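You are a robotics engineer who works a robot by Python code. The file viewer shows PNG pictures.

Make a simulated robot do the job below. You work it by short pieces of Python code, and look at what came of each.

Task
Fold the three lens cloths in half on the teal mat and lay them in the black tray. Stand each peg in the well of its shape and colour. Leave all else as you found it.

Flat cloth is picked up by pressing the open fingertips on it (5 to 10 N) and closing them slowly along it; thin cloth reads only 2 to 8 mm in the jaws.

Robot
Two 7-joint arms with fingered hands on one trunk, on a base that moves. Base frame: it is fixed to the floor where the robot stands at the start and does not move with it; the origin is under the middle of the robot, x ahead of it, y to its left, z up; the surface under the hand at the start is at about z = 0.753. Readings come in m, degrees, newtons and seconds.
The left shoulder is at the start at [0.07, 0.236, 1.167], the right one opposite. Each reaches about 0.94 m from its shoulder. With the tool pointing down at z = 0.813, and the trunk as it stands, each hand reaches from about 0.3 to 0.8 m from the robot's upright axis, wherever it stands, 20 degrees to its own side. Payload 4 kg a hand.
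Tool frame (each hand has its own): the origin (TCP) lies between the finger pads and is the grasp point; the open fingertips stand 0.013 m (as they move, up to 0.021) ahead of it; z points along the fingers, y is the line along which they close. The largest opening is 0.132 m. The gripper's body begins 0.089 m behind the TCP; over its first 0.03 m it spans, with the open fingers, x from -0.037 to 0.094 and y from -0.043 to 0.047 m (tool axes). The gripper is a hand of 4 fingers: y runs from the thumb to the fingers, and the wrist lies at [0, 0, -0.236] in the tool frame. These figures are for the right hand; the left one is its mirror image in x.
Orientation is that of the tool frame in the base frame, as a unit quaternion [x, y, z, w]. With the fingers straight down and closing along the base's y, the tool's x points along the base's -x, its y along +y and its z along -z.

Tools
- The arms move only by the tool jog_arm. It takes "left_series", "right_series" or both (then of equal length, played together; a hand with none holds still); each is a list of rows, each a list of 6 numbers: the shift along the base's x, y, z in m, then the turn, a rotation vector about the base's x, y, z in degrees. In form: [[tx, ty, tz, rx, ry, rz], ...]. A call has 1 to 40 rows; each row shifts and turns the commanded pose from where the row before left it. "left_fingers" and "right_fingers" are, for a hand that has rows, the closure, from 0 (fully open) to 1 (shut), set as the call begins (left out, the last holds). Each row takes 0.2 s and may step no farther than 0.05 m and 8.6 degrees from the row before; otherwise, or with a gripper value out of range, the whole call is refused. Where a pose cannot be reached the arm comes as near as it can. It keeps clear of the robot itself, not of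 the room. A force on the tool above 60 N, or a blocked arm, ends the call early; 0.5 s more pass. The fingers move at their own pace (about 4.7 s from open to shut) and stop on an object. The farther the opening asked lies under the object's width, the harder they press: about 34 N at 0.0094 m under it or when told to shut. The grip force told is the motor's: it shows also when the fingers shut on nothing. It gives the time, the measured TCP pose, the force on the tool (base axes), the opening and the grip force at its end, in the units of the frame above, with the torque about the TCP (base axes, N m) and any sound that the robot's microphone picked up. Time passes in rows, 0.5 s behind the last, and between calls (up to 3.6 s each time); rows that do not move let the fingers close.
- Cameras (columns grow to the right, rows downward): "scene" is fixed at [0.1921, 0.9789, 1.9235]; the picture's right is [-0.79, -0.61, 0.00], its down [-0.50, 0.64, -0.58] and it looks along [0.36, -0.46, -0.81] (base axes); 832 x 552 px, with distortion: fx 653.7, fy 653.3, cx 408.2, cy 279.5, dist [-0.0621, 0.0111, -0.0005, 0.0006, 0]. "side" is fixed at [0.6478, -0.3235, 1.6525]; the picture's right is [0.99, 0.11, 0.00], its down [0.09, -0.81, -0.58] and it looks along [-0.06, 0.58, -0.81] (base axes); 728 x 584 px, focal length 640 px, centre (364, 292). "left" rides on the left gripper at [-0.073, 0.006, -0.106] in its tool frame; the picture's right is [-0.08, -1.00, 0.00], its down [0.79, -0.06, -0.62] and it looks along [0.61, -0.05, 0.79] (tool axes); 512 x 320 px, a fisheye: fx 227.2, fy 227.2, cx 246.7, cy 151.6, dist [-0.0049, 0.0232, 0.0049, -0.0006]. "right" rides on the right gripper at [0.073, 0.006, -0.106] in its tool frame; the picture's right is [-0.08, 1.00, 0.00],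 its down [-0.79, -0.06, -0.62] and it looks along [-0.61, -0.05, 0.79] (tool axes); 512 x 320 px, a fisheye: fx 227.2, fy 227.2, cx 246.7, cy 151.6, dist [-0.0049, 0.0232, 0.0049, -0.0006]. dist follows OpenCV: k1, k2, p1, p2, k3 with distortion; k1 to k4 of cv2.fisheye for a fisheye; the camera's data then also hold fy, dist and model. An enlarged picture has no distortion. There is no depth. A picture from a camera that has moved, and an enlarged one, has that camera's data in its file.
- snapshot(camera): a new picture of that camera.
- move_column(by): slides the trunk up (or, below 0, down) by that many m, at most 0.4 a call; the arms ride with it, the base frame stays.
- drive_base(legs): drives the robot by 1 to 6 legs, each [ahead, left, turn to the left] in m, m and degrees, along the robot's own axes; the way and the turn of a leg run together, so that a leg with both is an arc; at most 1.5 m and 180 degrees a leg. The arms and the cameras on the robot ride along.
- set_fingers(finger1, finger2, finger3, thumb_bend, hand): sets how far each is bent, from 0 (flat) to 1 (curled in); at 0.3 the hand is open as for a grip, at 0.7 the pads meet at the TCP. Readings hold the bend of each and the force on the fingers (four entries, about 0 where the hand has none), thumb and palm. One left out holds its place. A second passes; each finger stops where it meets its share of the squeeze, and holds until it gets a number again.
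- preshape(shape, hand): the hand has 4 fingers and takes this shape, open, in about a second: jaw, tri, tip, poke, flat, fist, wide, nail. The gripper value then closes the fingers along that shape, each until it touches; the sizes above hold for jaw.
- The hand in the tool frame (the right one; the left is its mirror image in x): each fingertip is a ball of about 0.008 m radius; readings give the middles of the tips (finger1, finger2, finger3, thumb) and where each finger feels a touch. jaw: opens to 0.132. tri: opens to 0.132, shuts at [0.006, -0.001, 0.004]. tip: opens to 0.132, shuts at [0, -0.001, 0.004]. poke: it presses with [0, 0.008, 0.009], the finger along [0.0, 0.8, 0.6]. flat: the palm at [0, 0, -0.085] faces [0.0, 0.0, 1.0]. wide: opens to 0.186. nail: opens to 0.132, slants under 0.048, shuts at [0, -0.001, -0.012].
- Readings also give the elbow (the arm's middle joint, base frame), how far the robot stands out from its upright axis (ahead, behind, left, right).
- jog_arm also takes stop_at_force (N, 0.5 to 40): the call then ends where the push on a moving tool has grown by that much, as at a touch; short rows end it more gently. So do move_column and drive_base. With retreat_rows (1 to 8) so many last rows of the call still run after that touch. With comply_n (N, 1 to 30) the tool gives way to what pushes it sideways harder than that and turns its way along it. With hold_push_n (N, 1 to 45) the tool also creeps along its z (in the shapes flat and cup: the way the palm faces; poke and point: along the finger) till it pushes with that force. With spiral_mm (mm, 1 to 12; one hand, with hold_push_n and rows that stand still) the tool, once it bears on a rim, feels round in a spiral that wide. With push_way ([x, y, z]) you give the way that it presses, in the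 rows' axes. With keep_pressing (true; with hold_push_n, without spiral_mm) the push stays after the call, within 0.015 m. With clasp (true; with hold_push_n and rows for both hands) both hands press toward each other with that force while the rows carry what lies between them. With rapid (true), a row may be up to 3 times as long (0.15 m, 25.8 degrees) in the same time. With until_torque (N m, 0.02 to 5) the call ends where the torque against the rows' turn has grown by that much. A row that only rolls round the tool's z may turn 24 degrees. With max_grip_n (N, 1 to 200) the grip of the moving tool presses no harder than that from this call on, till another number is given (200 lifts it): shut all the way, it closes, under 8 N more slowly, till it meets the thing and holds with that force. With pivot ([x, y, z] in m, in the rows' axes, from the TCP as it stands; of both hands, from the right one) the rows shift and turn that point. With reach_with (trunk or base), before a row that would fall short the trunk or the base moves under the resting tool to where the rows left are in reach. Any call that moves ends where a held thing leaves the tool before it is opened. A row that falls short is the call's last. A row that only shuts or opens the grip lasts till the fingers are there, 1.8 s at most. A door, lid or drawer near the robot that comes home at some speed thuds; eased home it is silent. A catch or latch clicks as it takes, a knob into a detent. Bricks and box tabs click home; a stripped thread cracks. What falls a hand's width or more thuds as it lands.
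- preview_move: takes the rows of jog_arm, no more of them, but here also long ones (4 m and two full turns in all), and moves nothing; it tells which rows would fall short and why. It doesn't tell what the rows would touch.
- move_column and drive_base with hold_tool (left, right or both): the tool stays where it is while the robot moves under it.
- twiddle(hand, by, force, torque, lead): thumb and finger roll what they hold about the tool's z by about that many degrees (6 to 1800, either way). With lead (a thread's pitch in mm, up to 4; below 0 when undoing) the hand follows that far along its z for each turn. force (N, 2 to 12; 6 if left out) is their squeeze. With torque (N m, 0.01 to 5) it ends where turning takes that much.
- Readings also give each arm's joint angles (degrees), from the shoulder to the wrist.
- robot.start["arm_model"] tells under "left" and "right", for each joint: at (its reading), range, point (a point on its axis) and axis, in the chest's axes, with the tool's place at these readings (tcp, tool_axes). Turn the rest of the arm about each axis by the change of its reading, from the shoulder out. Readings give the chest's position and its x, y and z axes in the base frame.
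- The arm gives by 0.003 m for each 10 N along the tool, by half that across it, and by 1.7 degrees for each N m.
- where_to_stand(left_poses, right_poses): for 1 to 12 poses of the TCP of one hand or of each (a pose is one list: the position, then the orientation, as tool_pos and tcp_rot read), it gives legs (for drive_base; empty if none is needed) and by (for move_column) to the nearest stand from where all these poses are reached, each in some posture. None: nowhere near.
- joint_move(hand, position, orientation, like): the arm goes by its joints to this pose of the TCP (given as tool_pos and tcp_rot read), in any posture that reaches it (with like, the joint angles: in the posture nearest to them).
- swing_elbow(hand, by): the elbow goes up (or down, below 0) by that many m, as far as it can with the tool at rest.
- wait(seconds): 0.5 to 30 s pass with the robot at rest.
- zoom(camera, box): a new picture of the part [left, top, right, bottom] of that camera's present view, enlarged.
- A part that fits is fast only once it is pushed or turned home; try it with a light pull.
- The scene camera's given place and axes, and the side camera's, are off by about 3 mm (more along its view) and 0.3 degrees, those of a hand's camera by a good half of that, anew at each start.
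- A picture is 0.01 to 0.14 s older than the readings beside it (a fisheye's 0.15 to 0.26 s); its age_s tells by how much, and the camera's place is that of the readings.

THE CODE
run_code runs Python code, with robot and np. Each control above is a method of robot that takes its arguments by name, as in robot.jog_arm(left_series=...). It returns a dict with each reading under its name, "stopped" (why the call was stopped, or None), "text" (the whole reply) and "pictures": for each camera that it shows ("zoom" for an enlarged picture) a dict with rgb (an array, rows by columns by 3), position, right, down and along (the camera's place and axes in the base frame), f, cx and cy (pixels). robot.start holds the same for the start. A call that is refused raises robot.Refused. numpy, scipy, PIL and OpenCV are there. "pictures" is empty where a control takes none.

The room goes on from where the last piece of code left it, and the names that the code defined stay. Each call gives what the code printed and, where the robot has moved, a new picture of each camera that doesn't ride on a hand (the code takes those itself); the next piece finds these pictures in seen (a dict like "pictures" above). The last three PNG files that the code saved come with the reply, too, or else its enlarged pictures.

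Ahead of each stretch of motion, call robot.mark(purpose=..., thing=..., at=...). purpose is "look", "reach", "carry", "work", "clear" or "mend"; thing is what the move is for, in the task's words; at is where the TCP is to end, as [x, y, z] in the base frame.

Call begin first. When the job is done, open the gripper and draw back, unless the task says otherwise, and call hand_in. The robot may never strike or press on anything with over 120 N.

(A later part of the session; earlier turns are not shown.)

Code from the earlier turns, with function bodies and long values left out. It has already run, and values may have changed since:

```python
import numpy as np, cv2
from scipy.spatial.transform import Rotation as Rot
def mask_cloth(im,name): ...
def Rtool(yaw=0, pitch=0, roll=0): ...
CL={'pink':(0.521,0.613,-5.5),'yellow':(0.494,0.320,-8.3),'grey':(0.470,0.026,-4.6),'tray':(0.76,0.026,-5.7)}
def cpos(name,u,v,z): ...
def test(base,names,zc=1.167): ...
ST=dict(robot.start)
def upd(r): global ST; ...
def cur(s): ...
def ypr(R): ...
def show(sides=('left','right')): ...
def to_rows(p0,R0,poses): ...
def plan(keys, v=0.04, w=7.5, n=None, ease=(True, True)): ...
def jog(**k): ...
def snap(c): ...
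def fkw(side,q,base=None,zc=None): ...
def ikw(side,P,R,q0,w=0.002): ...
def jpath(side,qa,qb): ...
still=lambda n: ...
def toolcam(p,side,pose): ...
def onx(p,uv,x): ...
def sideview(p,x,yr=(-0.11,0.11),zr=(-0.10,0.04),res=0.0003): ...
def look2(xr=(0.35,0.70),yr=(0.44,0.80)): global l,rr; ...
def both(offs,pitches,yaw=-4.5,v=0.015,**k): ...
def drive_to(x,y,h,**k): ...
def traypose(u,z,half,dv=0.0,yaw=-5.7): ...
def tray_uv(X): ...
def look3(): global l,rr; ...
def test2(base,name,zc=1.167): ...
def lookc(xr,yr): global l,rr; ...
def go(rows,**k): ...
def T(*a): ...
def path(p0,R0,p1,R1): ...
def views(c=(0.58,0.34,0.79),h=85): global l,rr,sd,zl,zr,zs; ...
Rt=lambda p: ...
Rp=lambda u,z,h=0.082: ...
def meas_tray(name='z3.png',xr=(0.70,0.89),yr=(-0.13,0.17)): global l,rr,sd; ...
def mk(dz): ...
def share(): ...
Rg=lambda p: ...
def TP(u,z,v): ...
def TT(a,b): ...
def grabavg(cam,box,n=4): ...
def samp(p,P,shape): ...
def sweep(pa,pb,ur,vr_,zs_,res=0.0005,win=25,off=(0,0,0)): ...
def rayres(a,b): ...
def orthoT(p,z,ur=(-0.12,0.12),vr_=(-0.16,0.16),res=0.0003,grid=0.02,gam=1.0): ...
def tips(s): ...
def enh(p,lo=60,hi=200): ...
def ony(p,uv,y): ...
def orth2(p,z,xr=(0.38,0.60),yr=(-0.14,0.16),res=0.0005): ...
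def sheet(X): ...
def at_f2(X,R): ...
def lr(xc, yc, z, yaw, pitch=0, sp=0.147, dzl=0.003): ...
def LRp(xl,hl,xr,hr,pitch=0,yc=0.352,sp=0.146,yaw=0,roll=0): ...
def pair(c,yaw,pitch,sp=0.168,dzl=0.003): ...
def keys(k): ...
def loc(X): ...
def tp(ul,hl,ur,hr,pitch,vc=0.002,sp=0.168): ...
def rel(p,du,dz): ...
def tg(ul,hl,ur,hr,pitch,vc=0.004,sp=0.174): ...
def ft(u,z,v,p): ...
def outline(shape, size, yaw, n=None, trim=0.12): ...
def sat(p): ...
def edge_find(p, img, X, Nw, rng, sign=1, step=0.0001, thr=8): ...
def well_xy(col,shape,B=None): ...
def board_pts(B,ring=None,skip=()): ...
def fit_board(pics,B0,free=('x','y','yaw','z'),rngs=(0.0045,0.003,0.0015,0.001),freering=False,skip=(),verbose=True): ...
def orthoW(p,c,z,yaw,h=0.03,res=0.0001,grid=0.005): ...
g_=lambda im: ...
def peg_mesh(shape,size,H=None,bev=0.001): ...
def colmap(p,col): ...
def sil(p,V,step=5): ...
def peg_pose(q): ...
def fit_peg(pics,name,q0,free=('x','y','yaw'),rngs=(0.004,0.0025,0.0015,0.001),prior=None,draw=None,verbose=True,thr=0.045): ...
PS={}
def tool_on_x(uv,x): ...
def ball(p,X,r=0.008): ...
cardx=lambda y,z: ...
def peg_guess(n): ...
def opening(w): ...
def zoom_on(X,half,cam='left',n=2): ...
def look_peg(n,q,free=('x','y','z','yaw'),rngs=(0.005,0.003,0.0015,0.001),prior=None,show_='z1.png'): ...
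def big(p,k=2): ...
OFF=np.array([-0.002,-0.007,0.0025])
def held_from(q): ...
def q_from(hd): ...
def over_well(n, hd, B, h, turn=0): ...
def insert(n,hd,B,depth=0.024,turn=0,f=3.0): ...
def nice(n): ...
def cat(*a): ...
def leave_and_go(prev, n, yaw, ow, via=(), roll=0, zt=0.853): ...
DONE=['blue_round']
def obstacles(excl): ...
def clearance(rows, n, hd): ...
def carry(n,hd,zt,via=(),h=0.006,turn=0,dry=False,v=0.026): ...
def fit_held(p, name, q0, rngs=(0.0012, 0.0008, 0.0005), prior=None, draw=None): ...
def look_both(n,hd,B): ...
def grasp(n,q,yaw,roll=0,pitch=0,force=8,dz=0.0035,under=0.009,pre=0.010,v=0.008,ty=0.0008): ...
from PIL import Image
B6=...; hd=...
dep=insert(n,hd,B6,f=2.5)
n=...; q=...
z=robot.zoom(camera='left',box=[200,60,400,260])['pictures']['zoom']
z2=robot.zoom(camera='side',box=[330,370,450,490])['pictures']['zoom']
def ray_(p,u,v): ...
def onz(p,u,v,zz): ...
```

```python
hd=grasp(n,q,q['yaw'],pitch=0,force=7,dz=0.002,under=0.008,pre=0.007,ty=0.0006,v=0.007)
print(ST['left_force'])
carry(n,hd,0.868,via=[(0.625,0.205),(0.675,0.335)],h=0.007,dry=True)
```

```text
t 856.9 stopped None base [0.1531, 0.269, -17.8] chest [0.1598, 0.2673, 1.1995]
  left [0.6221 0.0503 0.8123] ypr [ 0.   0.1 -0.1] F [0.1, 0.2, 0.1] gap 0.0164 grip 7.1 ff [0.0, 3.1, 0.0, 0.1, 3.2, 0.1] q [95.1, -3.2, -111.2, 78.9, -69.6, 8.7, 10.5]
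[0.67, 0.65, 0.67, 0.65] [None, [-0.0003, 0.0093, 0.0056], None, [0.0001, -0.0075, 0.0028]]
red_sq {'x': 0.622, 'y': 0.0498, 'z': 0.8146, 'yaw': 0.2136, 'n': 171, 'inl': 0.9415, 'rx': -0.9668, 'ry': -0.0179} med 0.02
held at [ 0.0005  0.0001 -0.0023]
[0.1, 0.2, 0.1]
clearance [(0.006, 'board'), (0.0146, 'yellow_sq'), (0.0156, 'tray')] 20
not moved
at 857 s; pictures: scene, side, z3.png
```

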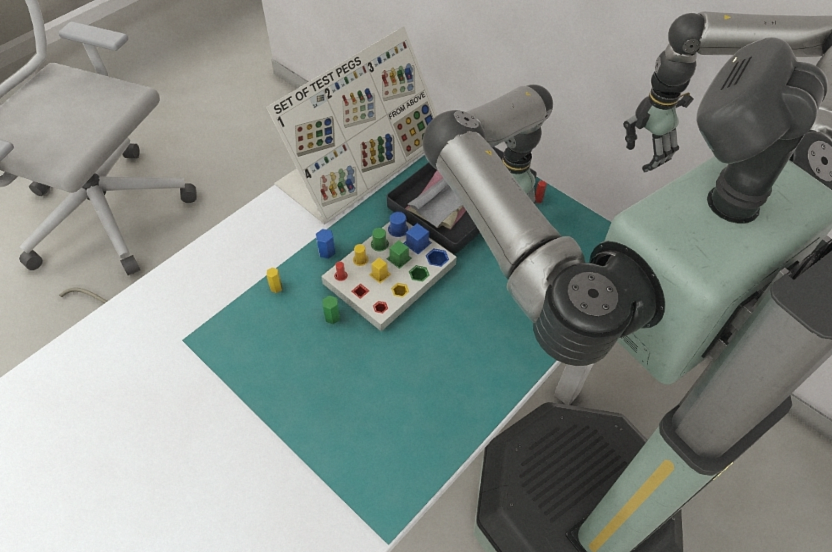

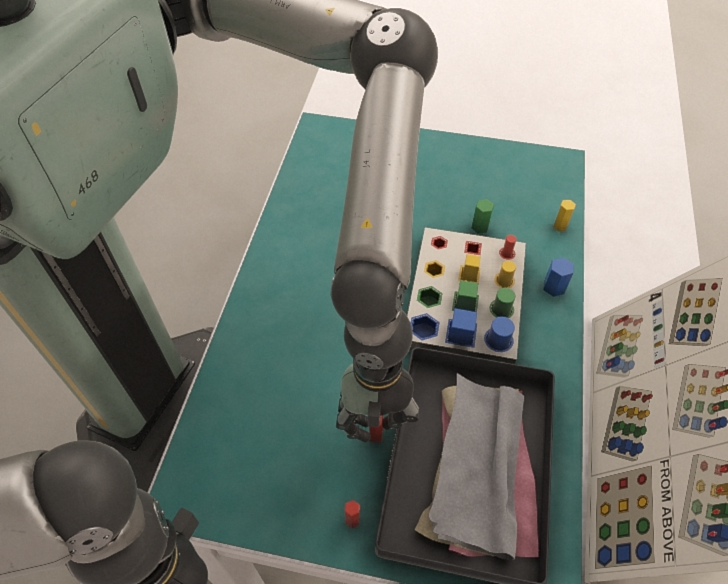

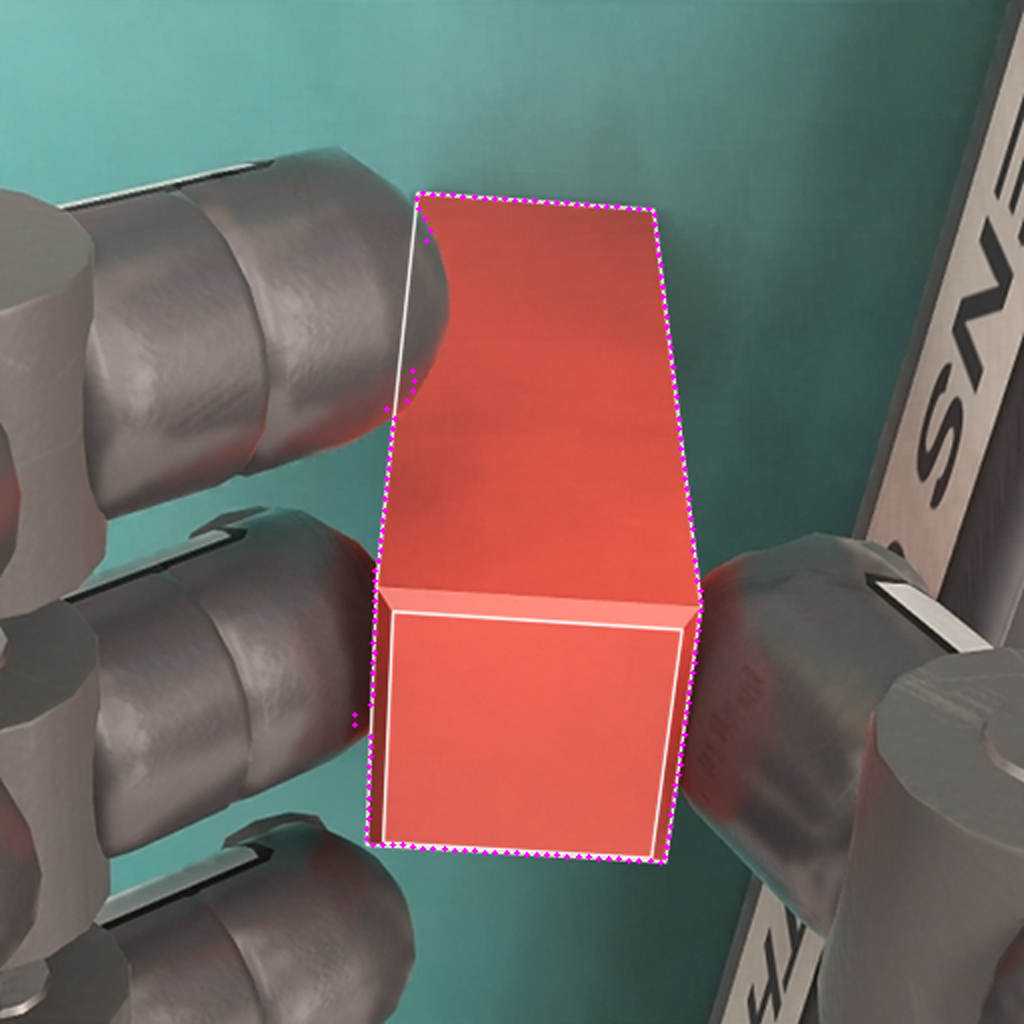

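```python
if carry(n,hd,0.864,via=[(0.632,0.205),(0.682,0.335)],h=0.007): hd,B6=look_both(n,hd,B6)
```

```text
clearance [(0.006, 'board'), (0.0128, 'yellow_sq'), (0.0156, 'tray')] 20
t 861.5 stopped None base [0.1531, 0.269, -17.8] chest [0.1603, 0.2693, 1.2005]
  left [0.7618 0.4074 0.8451] ypr [-5.2 -0.2  0.5] F [0.1, 0.2, -0.4] gap 0.0143 grip 6.9 ff [0.0, 3.9, 0.1, 0.0, 3.9, 0.0] q [107.3, 46.8, -123.7, 98.2, -68.1, 8.6, -28.0]
red_sq {'x': 0.7614, 'y': 0.4067, 'z': 0.8471, 'yaw': -4.9, 'rx': -0.4045, 'ry': -0.316, 'n': 199, 'inl': 0.9648} med 0.02
board {'x': 0.7531, 'y': 0.3146, 'yaw': -5.23, 'z': 0.7832, 'rx': -0.6, 'ry': -0.21, 'n': 123.0, 'inl': 0.88} med 0.049
foot in the well frame, mm [0.2 2.  4.9] lean [-0.1 -0.2] turn 0.3
at 862 s; pictures: scene, side, z1.png
```

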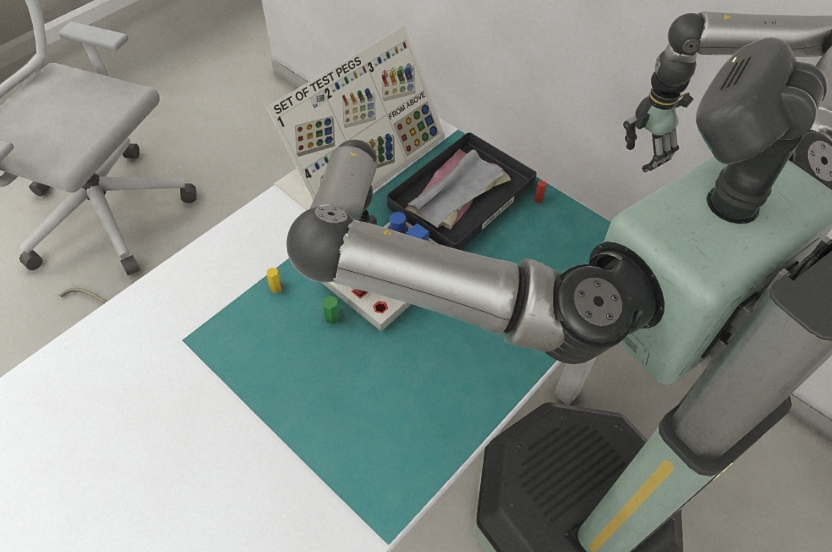

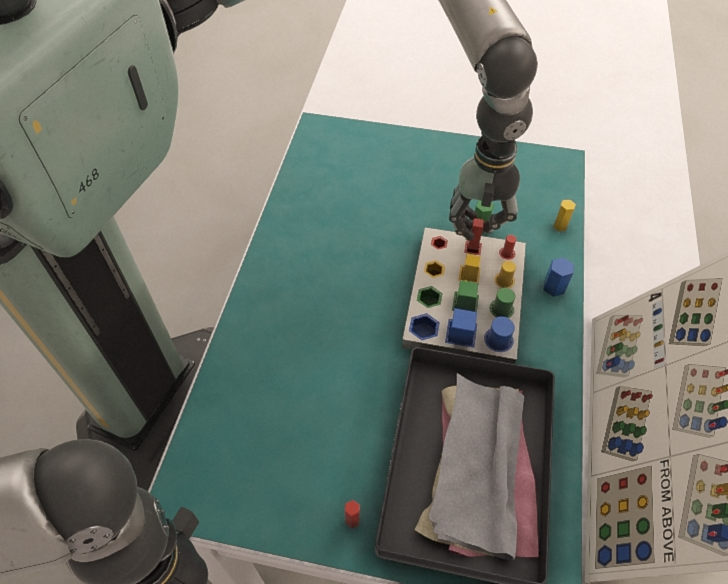

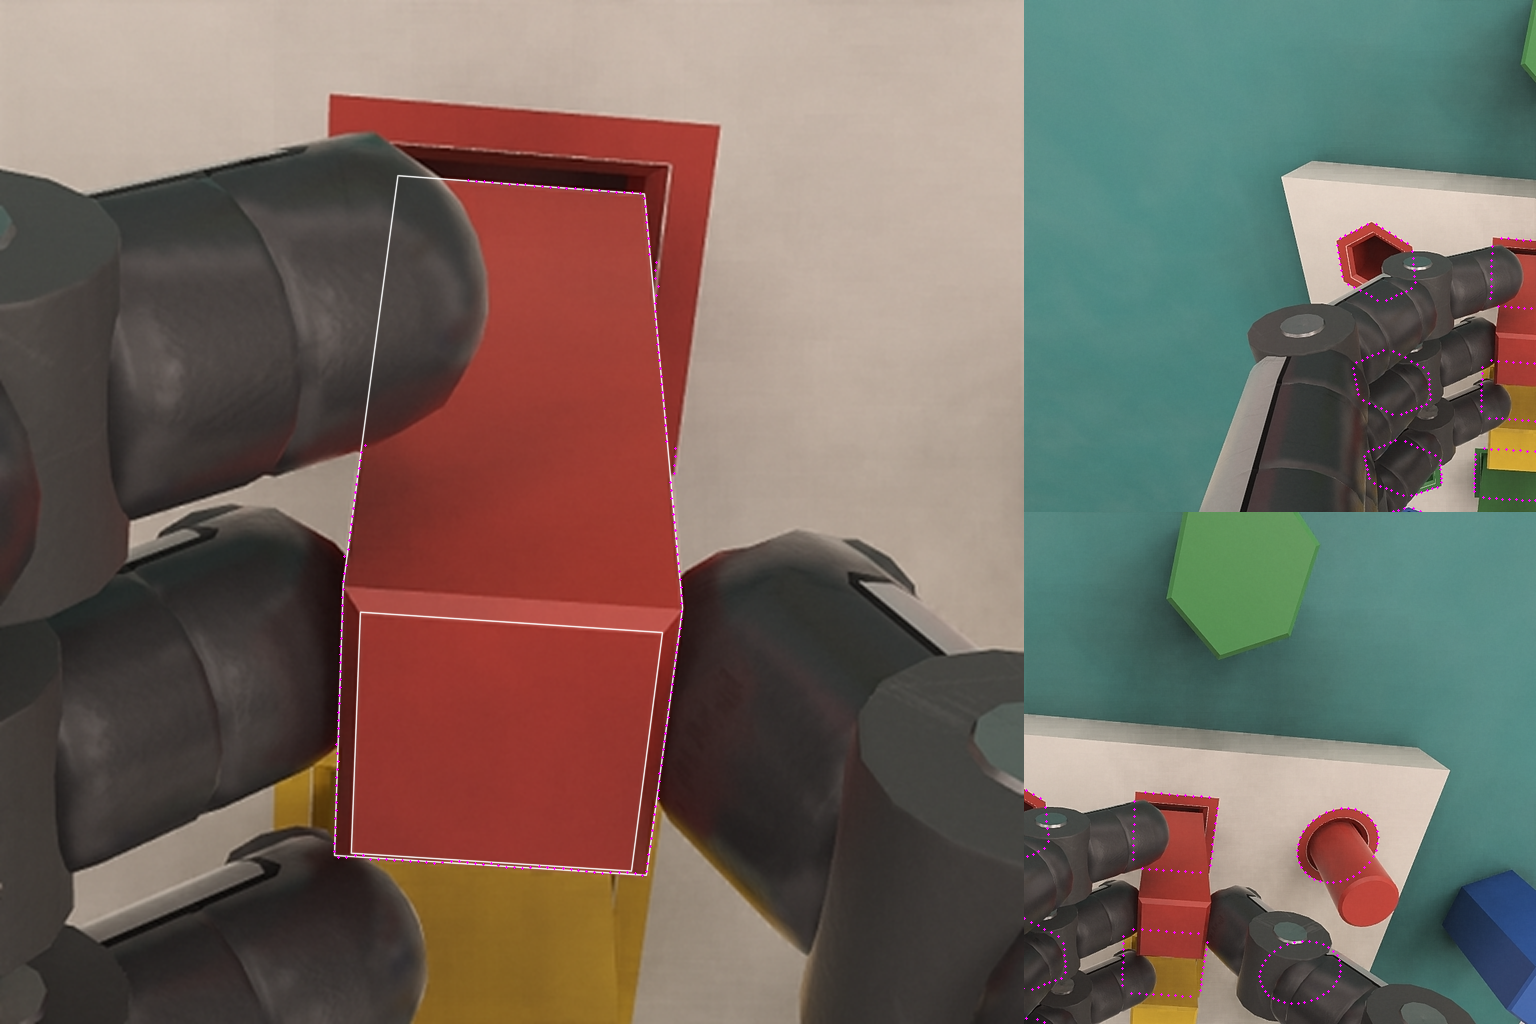

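```python
dep=insert(n,hd,B6,f=2.5)
if dep>0.017:
    DONE.append(n); prev=n; n='blue_hex'; q=leave_and_go(prev,n,PS[n]['yaw'],0.029,zt=0.854)
```

```text
stopped: stopped in row 11 (left hand): the force on the tool changed by as much as was asked; the commanded pose now lies on the row's line, as far along as the tool got | foot mm [  0.7  -0.2 -20.6] dF [-0.1 -0.1  0.4] None
t 869.3 stopped None base [0.1531, 0.269, -17.8] chest [0.1605, 0.2687, 1.2005]
  left [0.9023 0.3527 0.8419] ypr [-7.5 -0.4 -0.1] F [0.0, 0.2, 0.1] gap 0.0595 grip 0.1 ff [0.0, 0.0, 0.1, 0.0, 0.0, 0.1] q [98.0, 21.4, -127.0, 48.6, -68.1, 28.0, -49.7]
blue_hex {'x': 0.9039, 'y': 0.3539, 'z': 0.812, 'yaw': -6.9, 'n': 189, 'inl': 0.9947, 'rx': -1.2, 'ry': 0.3241} med 0.03
at 869 s; pictures: scene, side, z1.png
```

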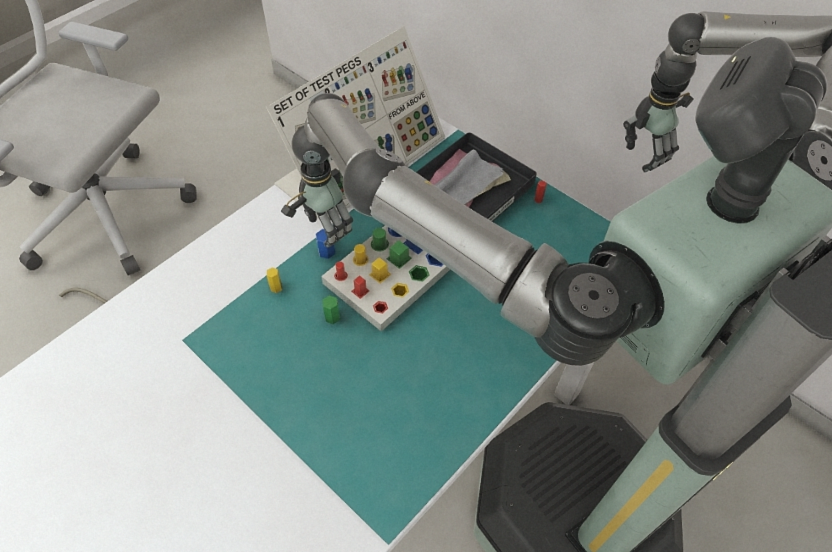

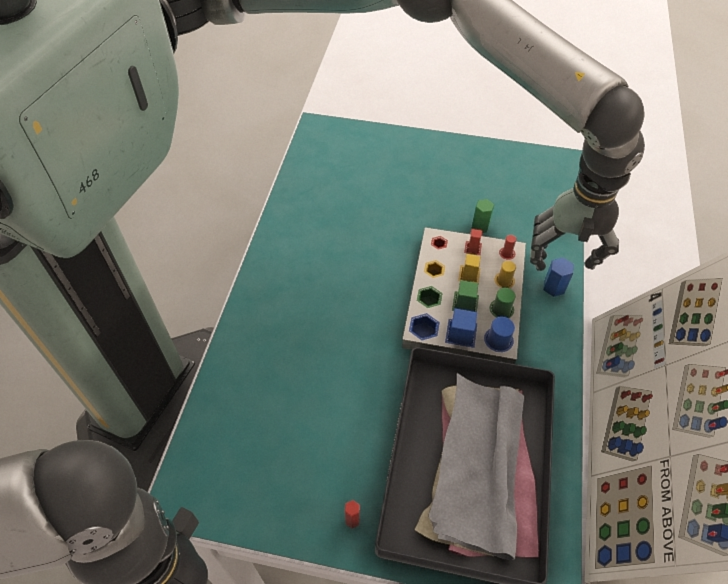

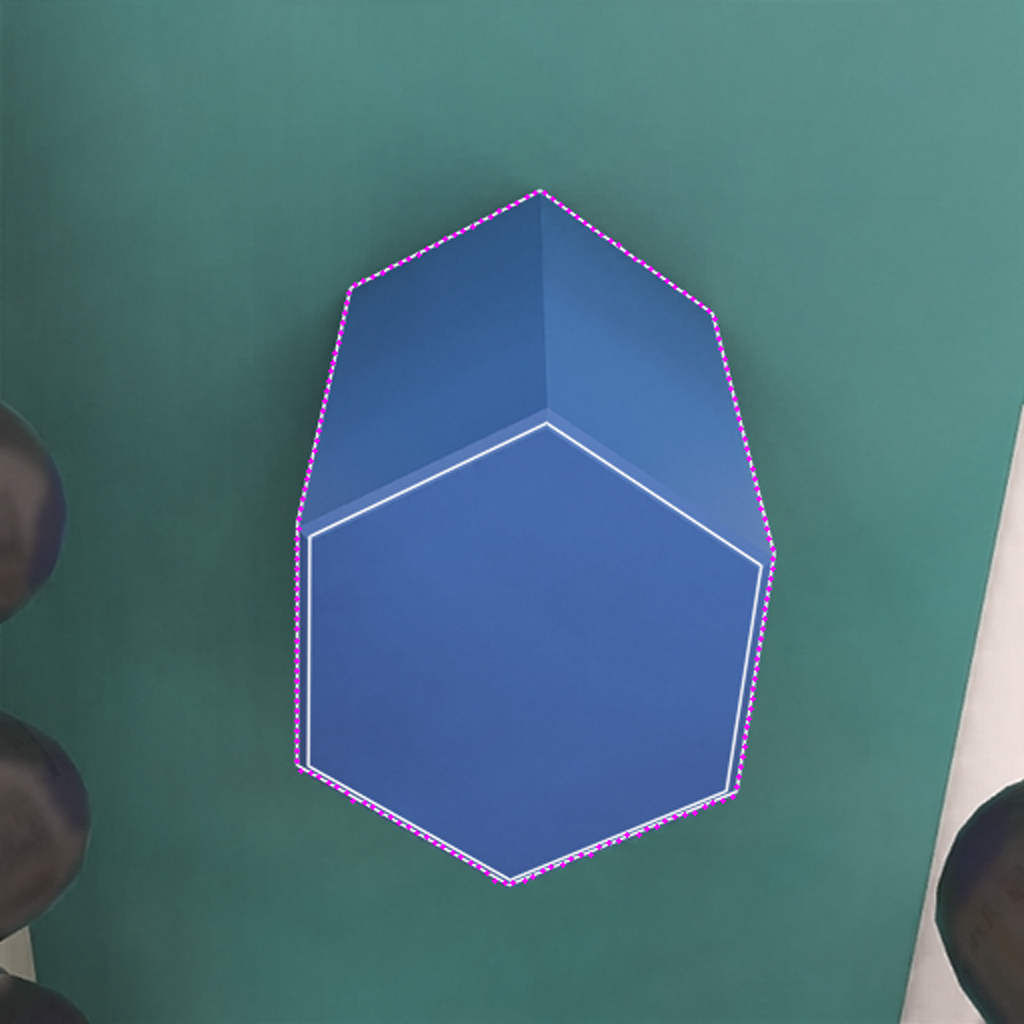

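```python
hd=grasp(n,q,q['yaw'],pitch=0,force=9,dz=0.003,under=0.009)
if ST['left_gripper_force']>3 and carry(n,hd,0.897,h=0.007): hd,B6=look_both(n,hd,B6)
```

```text
t 873.1 stopped None base [0.1531, 0.269, -17.8] chest [0.1607, 0.2686, 1.2005]
  left [0.9047 0.3552 0.8096] ypr [-7.5  0.3 -0.1] F [0.5, 0.2, 0.2] gap 0.0304 grip 8.4 ff [0.0, 4.8, 0.0, 0.0, 5.3, 0.1] q [94.6, 21.2, -126.9, 47.1, -65.0, 26.3, -49.3]
[0.64, 0.59, 0.64, 0.61] [None, [0.0004, 0.0211, 0.0058], None, [-0.0003, -0.015, 0.0031]]
blue_hex {'x': 0.9029, 'y': 0.3541, 'z': 0.8126, 'yaw': -6.9, 'n': 176, 'inl': 0.9659, 'rx': -1.1, 'ry': -0.7177} med 0.03
held at [ 0.0013  0.0016 -0.003 ]
clearance [(0.0061, 'blue_sq'), (0.0076, 'board'), (0.0149, 'green_sq')] 17
t 877.4 stopped None base [0.1531, 0.269, -17.8] chest [0.1601, 0.2684, 1.2014]
  left [0.6867 0.232  0.8483] ypr [-5.7 -0.5  0.6] F [0.1, 0.1, -0.8] gap 0.0287 grip 5.7 ff [0.1, 4.2, 0.0, 0.0, 4.3, 0.0] q [103.6, 24.9, -116.3, 100.7, -68.2, 8.7, -3.6]
blue_hex {'x': 0.6857, 'y': 0.2304, 'z': 0.8502, 'yaw': -5.1, 'rx': -0.2953, 'ry': 0.5573, 'n': 219, 'inl': 0.9817} med 0.02
board {'x': 0.7524, 'y': 0.3145, 'yaw': -5.31, 'z': 0.7811, 'rx': -0.58, 'ry': 0.21, 'n': 144.0, 'inl': 0.99} med 0.047
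foot in the well frame, mm [ 0.8 -0.4  8. ] lean [ 0.4 -0.3] turn 0.2
at 877 s; pictures: scene, side, z3.png, z1.png
```

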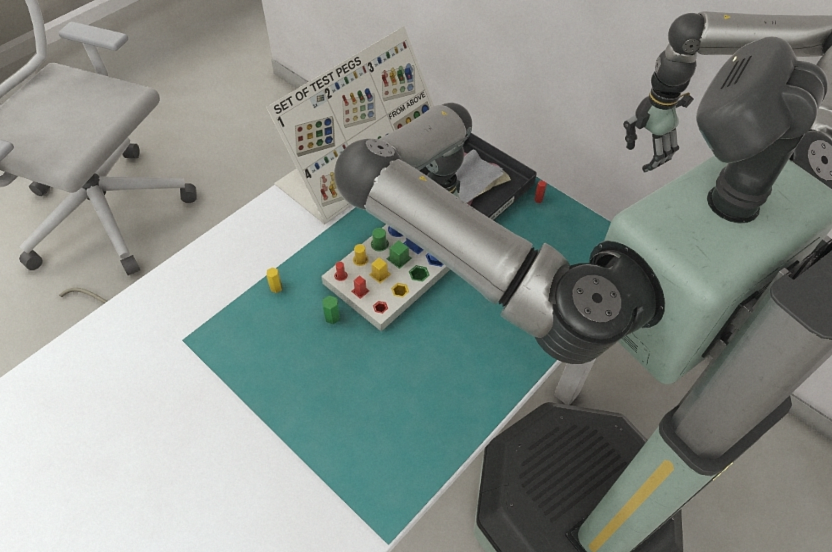

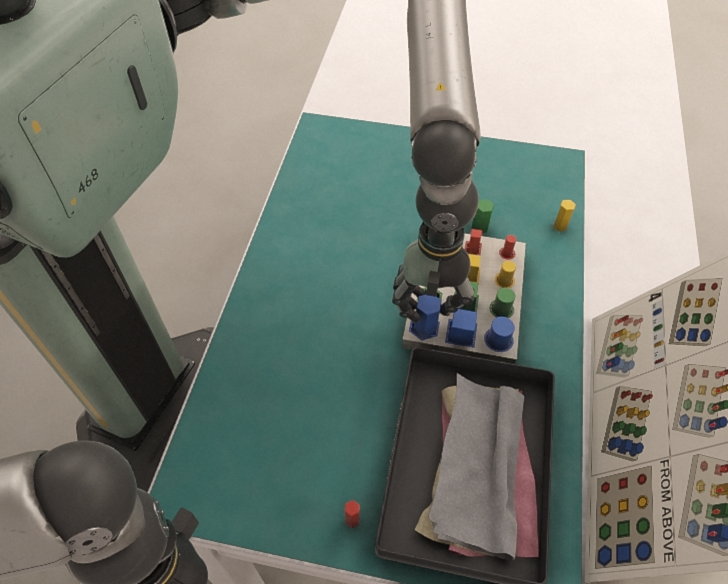

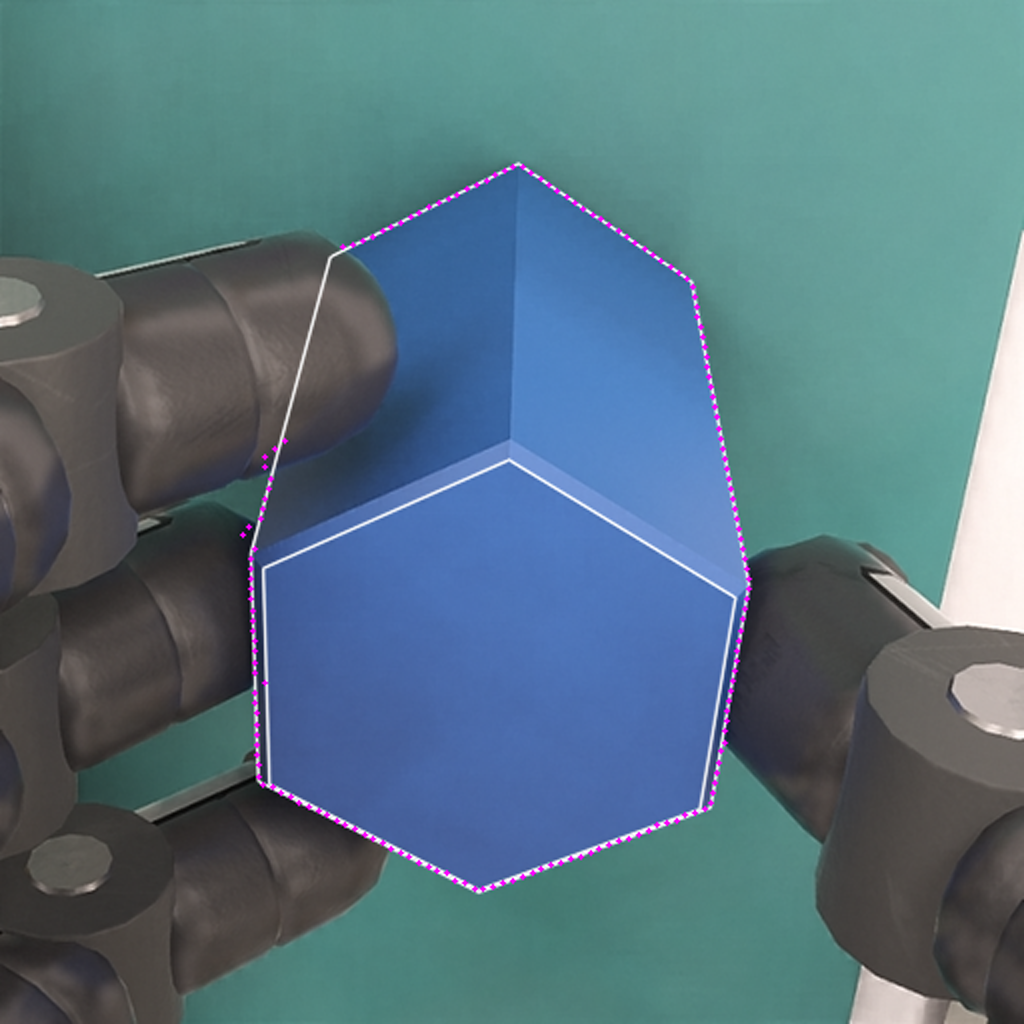

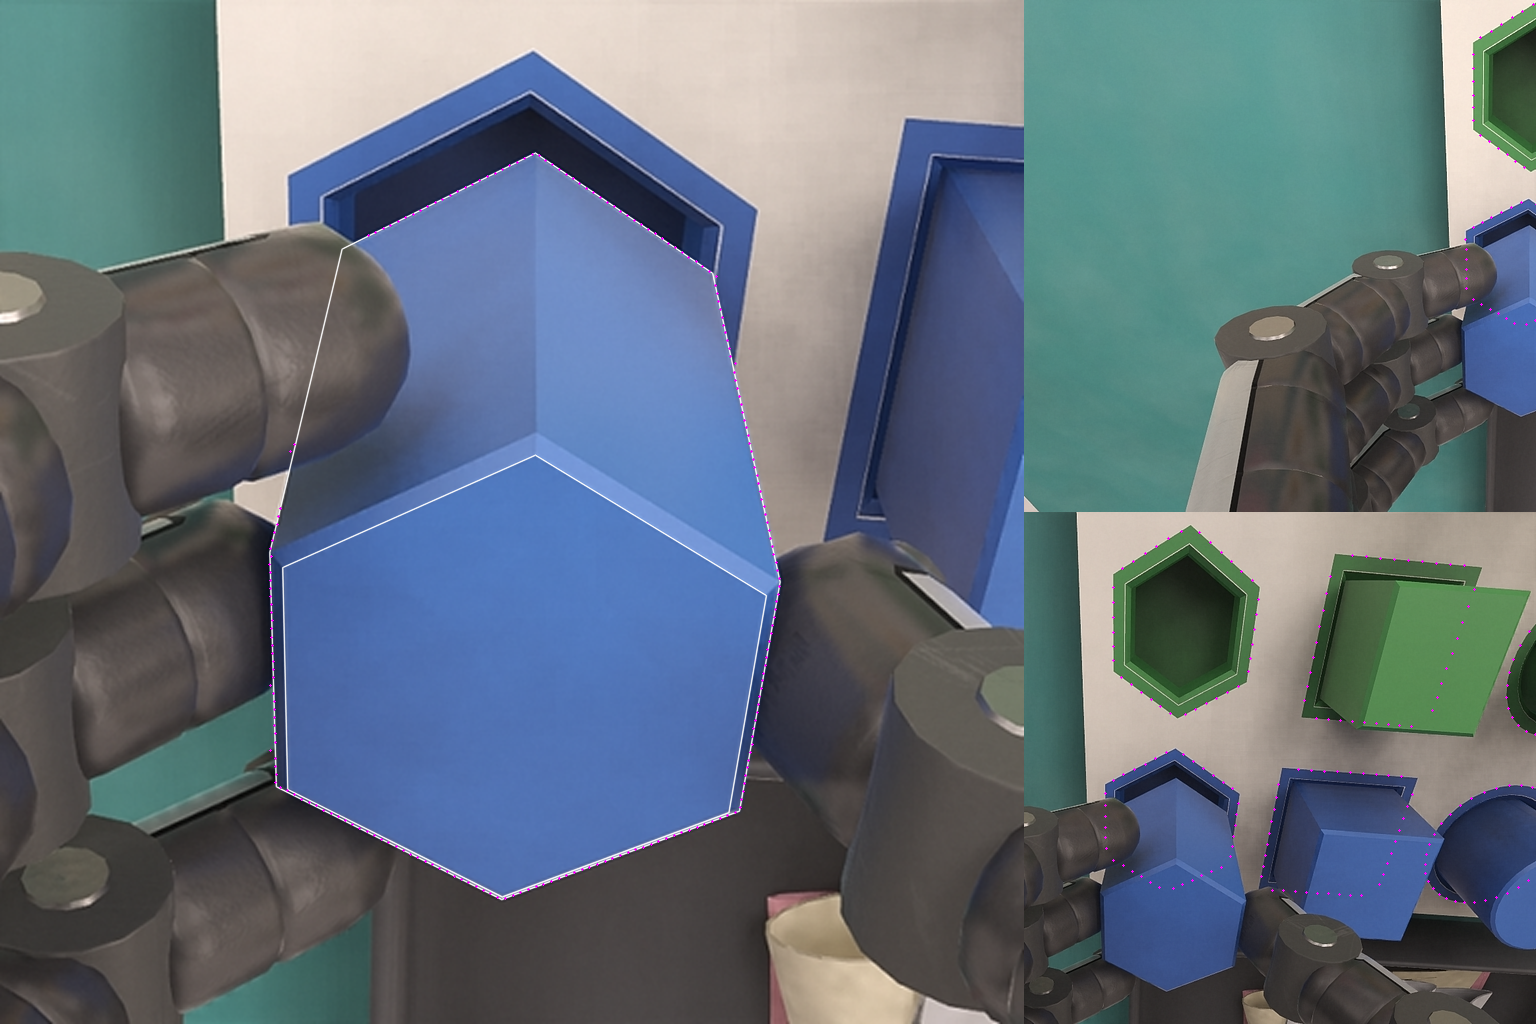

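```python
dep=insert(n,hd,B6,f=3,depth=0.025)
if dep>0.017:
    DONE.append(n); prev=n; n='green_hex'; q=leave_and_go(prev,n,PS[n]['yaw'],0.0415,zt=0.854)
```

```text
stopped: stopped in row 11 (left hand): the force on the tool changed by as much as was asked; the commanded pose now lies on the row's line, as far along as the tool got | foot mm [ -0.3   0.  -20.5] dF [-0.1  0.5  1.3] None
t 886.4 stopped None base [0.1531, 0.269, -17.8] chest [0.1601, 0.2694, 1.2015]
  left [0.7745 0.4782 0.8426] ypr [-14.2   0.2  -0.1] F [0.2, 0.3, 0.1] gap 0.0532 grip 0.1 ff [0.0, 0.0, 0.0, 0.0, 0.0, 0.0] q [110.3, 54.7, -128.4, 96.5, -66.9, 9.0, -46.8]
green_hex {'x': 0.7782, 'y': 0.4787, 'z': 0.814, 'yaw': -14.9, 'n': 181, 'inl': 0.9945, 'rx': -0.9722, 'ry': 0.0677} med 0.04
at 886 s; pictures: scene, side, z1.png
```

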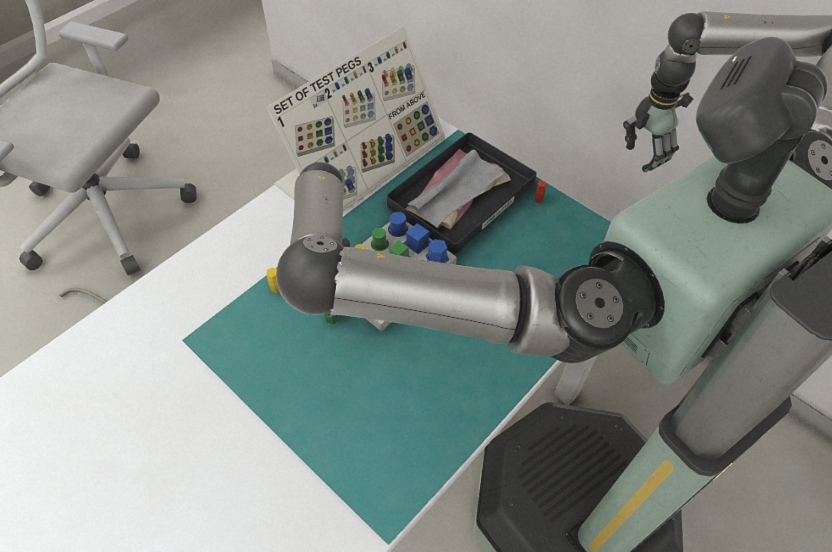

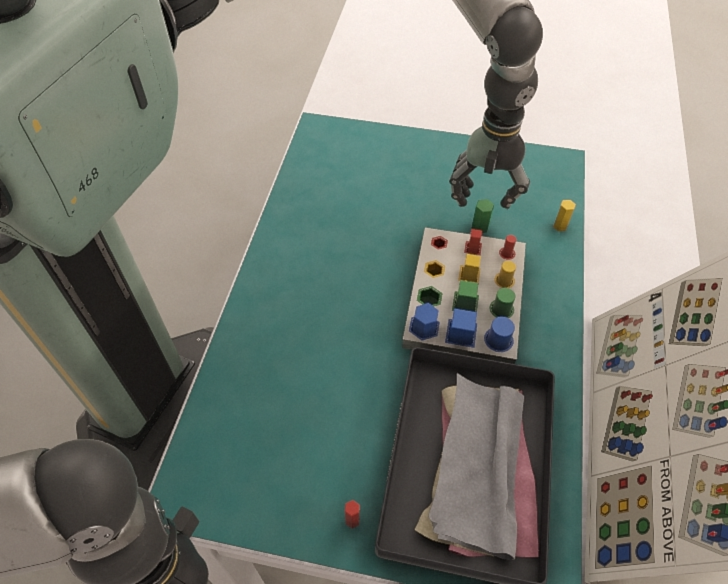

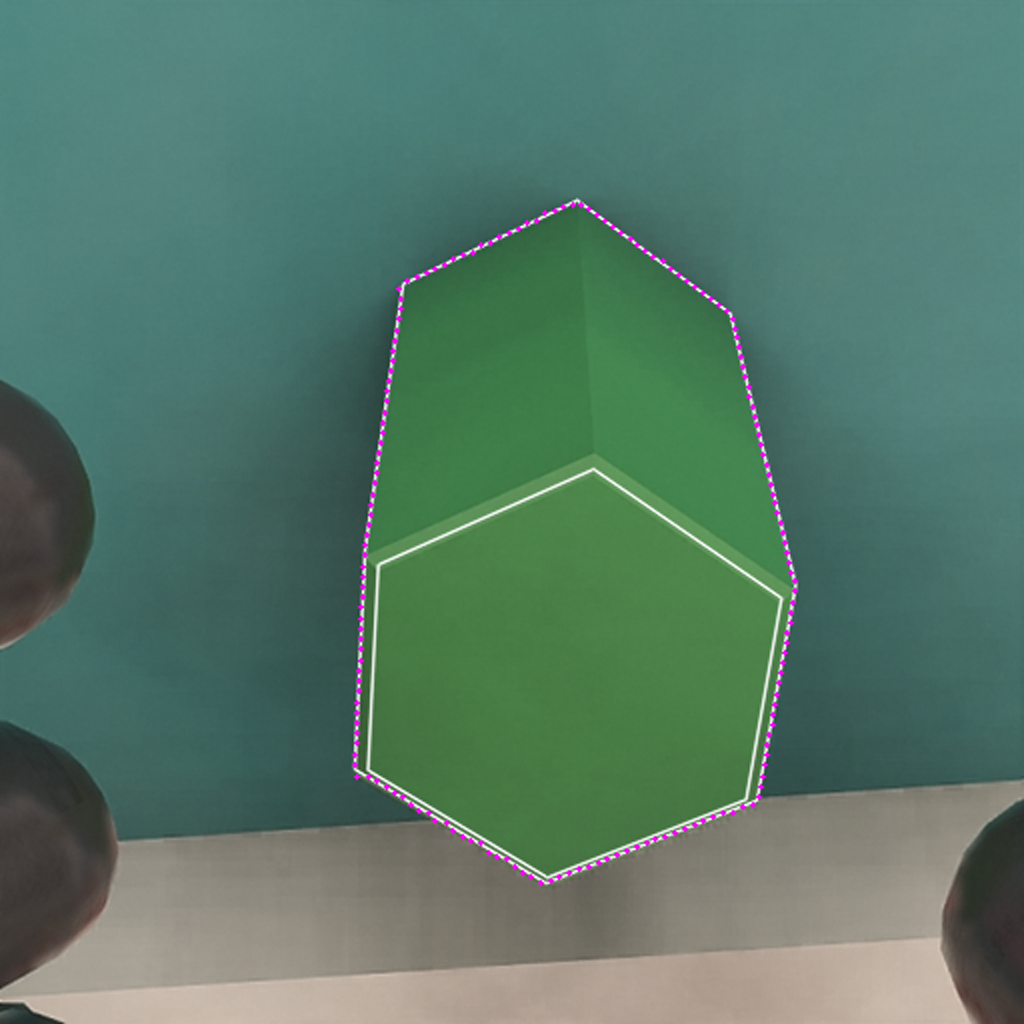

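```python
hd=grasp(n,q,q['yaw'],pitch=0,force=8,dz=0.003,under=0.009)
if ST['left_gripper_force']>3 and carry(n,hd,0.860,via=[(0.708,0.42)],h=0.007): hd,B6=look_both(n,hd,B6)
```

```text
t 889.6 stopped None base [0.1531, 0.269, -17.8] chest [0.1601, 0.2693, 1.2015]
  left [0.7785 0.4793 0.8112] ypr [-15.2   0.1  -0.1] F [0.3, 0.1, 0.3] gap 0.0255 grip 8.0 ff [0.0, 3.9, 0.1, 0.0, 4.0, 0.0] q [103.1, 54.7, -123.9, 93.2, -66.1, 6.2, -49.9]
[0.65, 0.61, 0.64, 0.62] [None, [-0.0001, 0.0171, 0.006], None, [-0.0001, -0.013, 0.0025]]
green_hex {'x': 0.7778, 'y': 0.4803, 'z': 0.8149, 'yaw': -14.7, 'n': 171, 'inl': 0.9708, 'rx': -2.7, 'ry': -1.2} med 0.04
held at [-0.0008  0.0009 -0.0037]
clearance [(0.0075, 'board'), (0.0208, 'red_sq'), (0.0211, 'green_sq')] 14
t 893.6 stopped None base [0.1531, 0.269, -17.8] chest [0.1601, 0.2688, 1.2014]
  left [0.691  0.2909 0.8444] ypr [-5.8 -2.2  1.7] F [0.0, 0.3, -0.6] gap 0.022 grip 3.0 ff [0.1, 3.2, 0.0, 0.0, 3.0, 0.0] q [104.0, 32.7, -117.8, 104.1, -69.6, 8.4, -8.7]
green_hex {'x': 0.6914, 'y': 0.2914, 'z': 0.847, 'yaw': -5.5, 'rx': -0.2978, 'ry': 2.2, 'n': 214, 'inl': 0.972} med 0.01
board {'x': 0.7519, 'y': 0.3154, 'yaw': -5.31, 'z': 0.7816, 'rx': -0.6, 'ry': 0.13, 'n': 176.0, 'inl': 0.97} med 0.048
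foot in the well frame, mm [-0.4 -0.1  5. ] lean [ 2.1 -0.1] turn -0.2
at 894 s; pictures: scene, side, z3.png, z1.png
```

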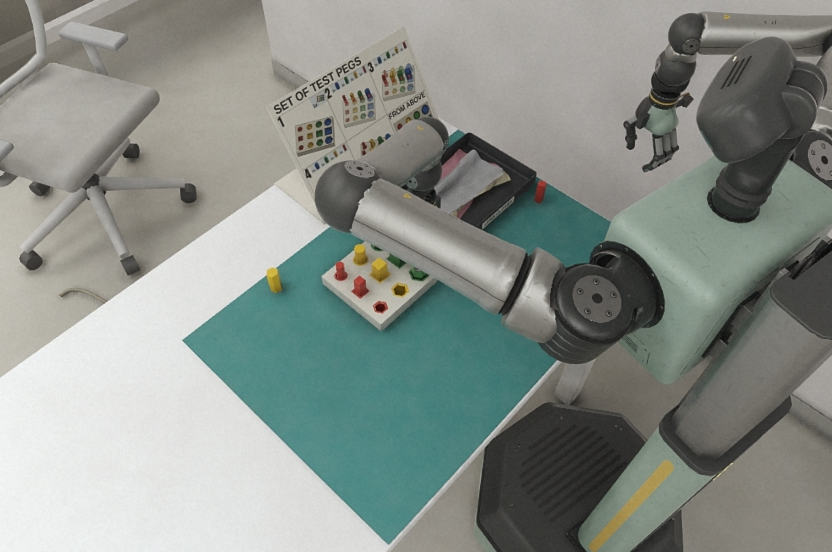

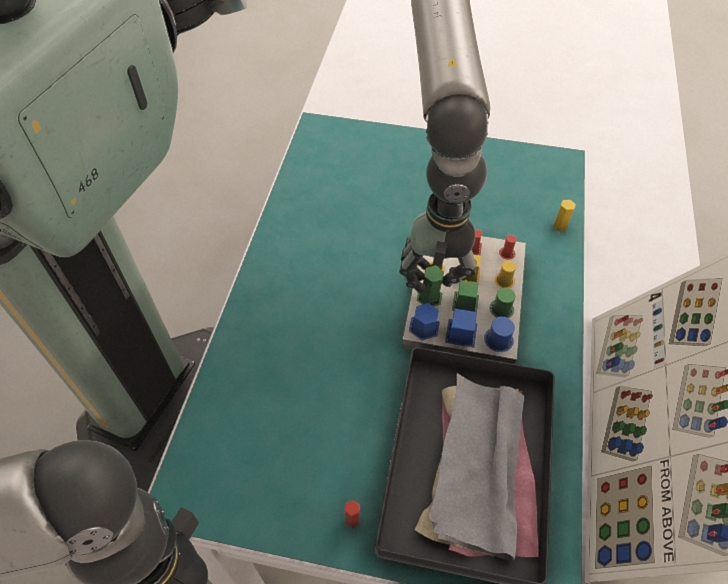

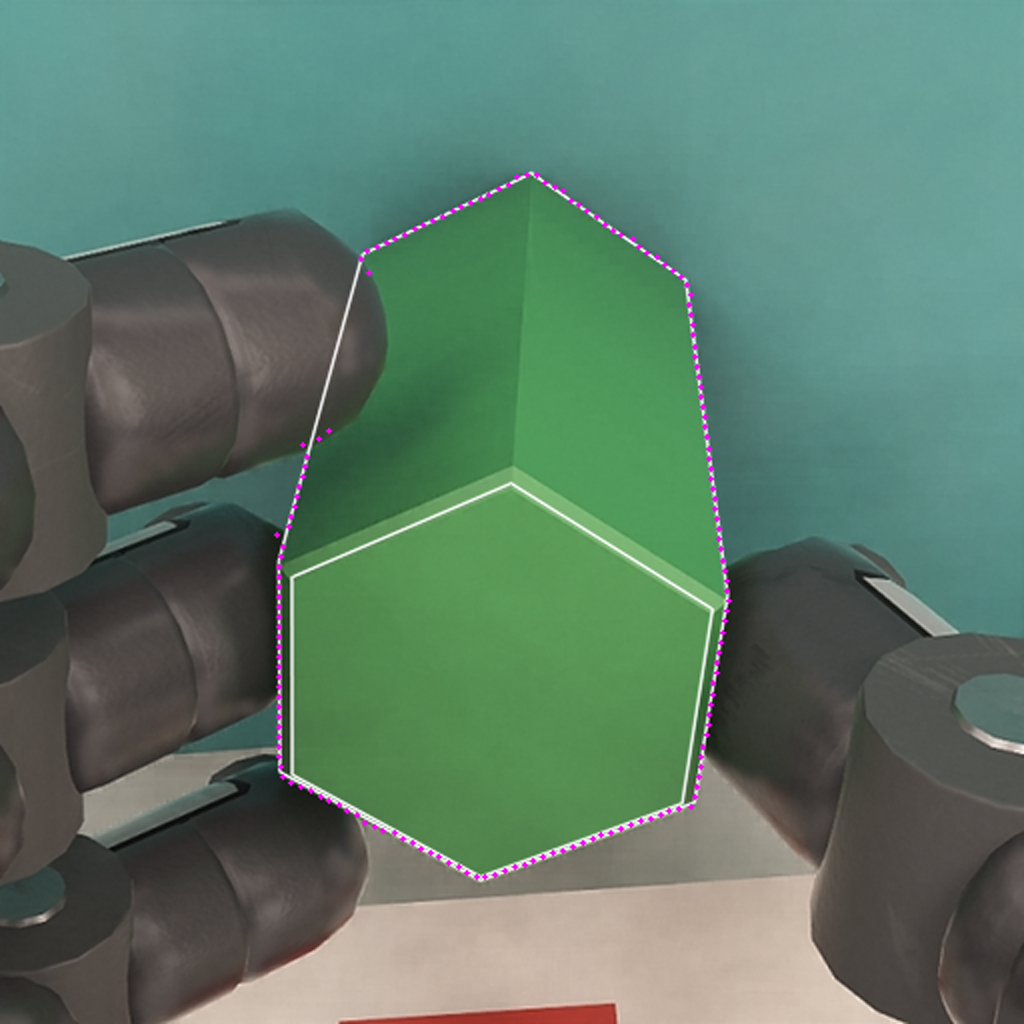

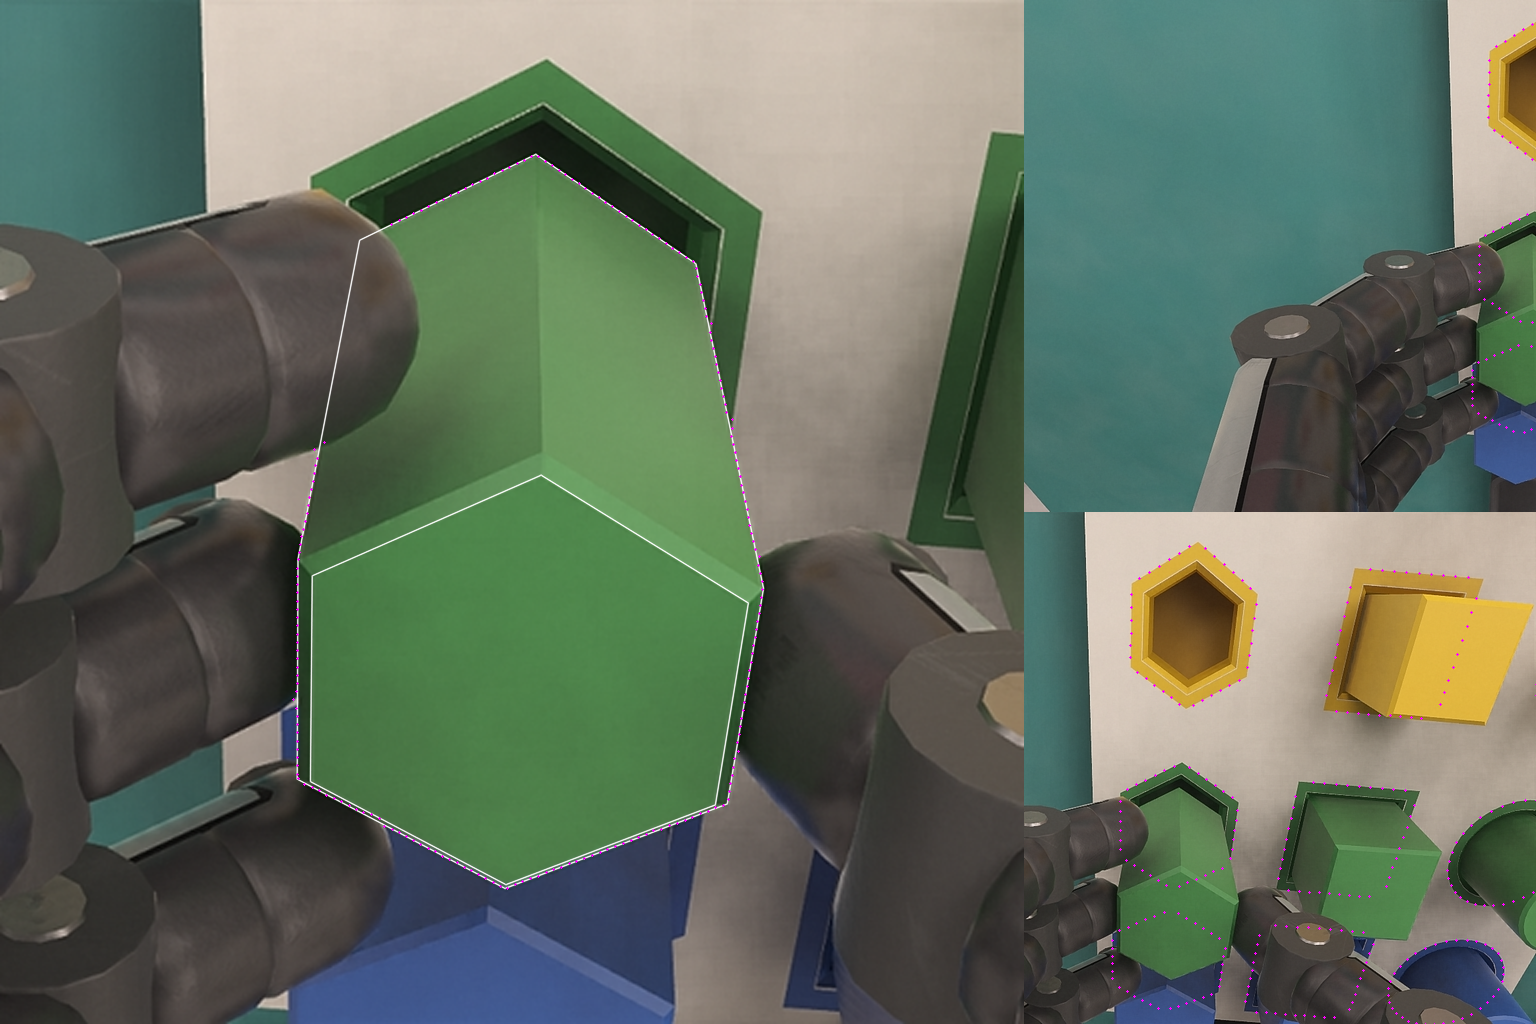

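```python
dep=insert(n,hd,B6,f=2.5,depth=0.025)
g=peg_guess('yellow_hex'); p0,R0=cur('left'); R=Rtool(g['yaw'],0,0)
for zz in (0.854,0.81):
    rows=[[0,0,0.03,0,0,0],[*(np.array([g['x'],g['y'],zz])-p0-[0,0,0.03]),*np.degrees(Rot.from_matrix(R@R0.T).as_rotvec())]]
    print(robot.preview_move(left_series=[[float(x) for x in r] for r in rows])['text'][:400])
```

```text
stopped: stopped in row 11 (left hand): the force on the tool changed by as much as was asked; the commanded pose now lies on the row's line, as far along as the tool got | foot mm [  1.4  -0.4 -20.4] dF [0.3 0.1 1. ] None
every row is in reach
left fingertips at the last pose, as now bent (base frame): [[0.913, 0.524, 0.85], [0.9, 0.504, 0.848], [0.899, 0.48, 0.85], [0.941, 0.491, 0.85]]
every row is in reach
left fingertips at the last pose, as now bent (base frame): [[0.913, 0.524, 0.806], [0.9, 0.504, 0.804], [0.899, 0.48, 0.806], [0.941, 0.491, 0.806]]
at 896 s; pictures: scene, side
```

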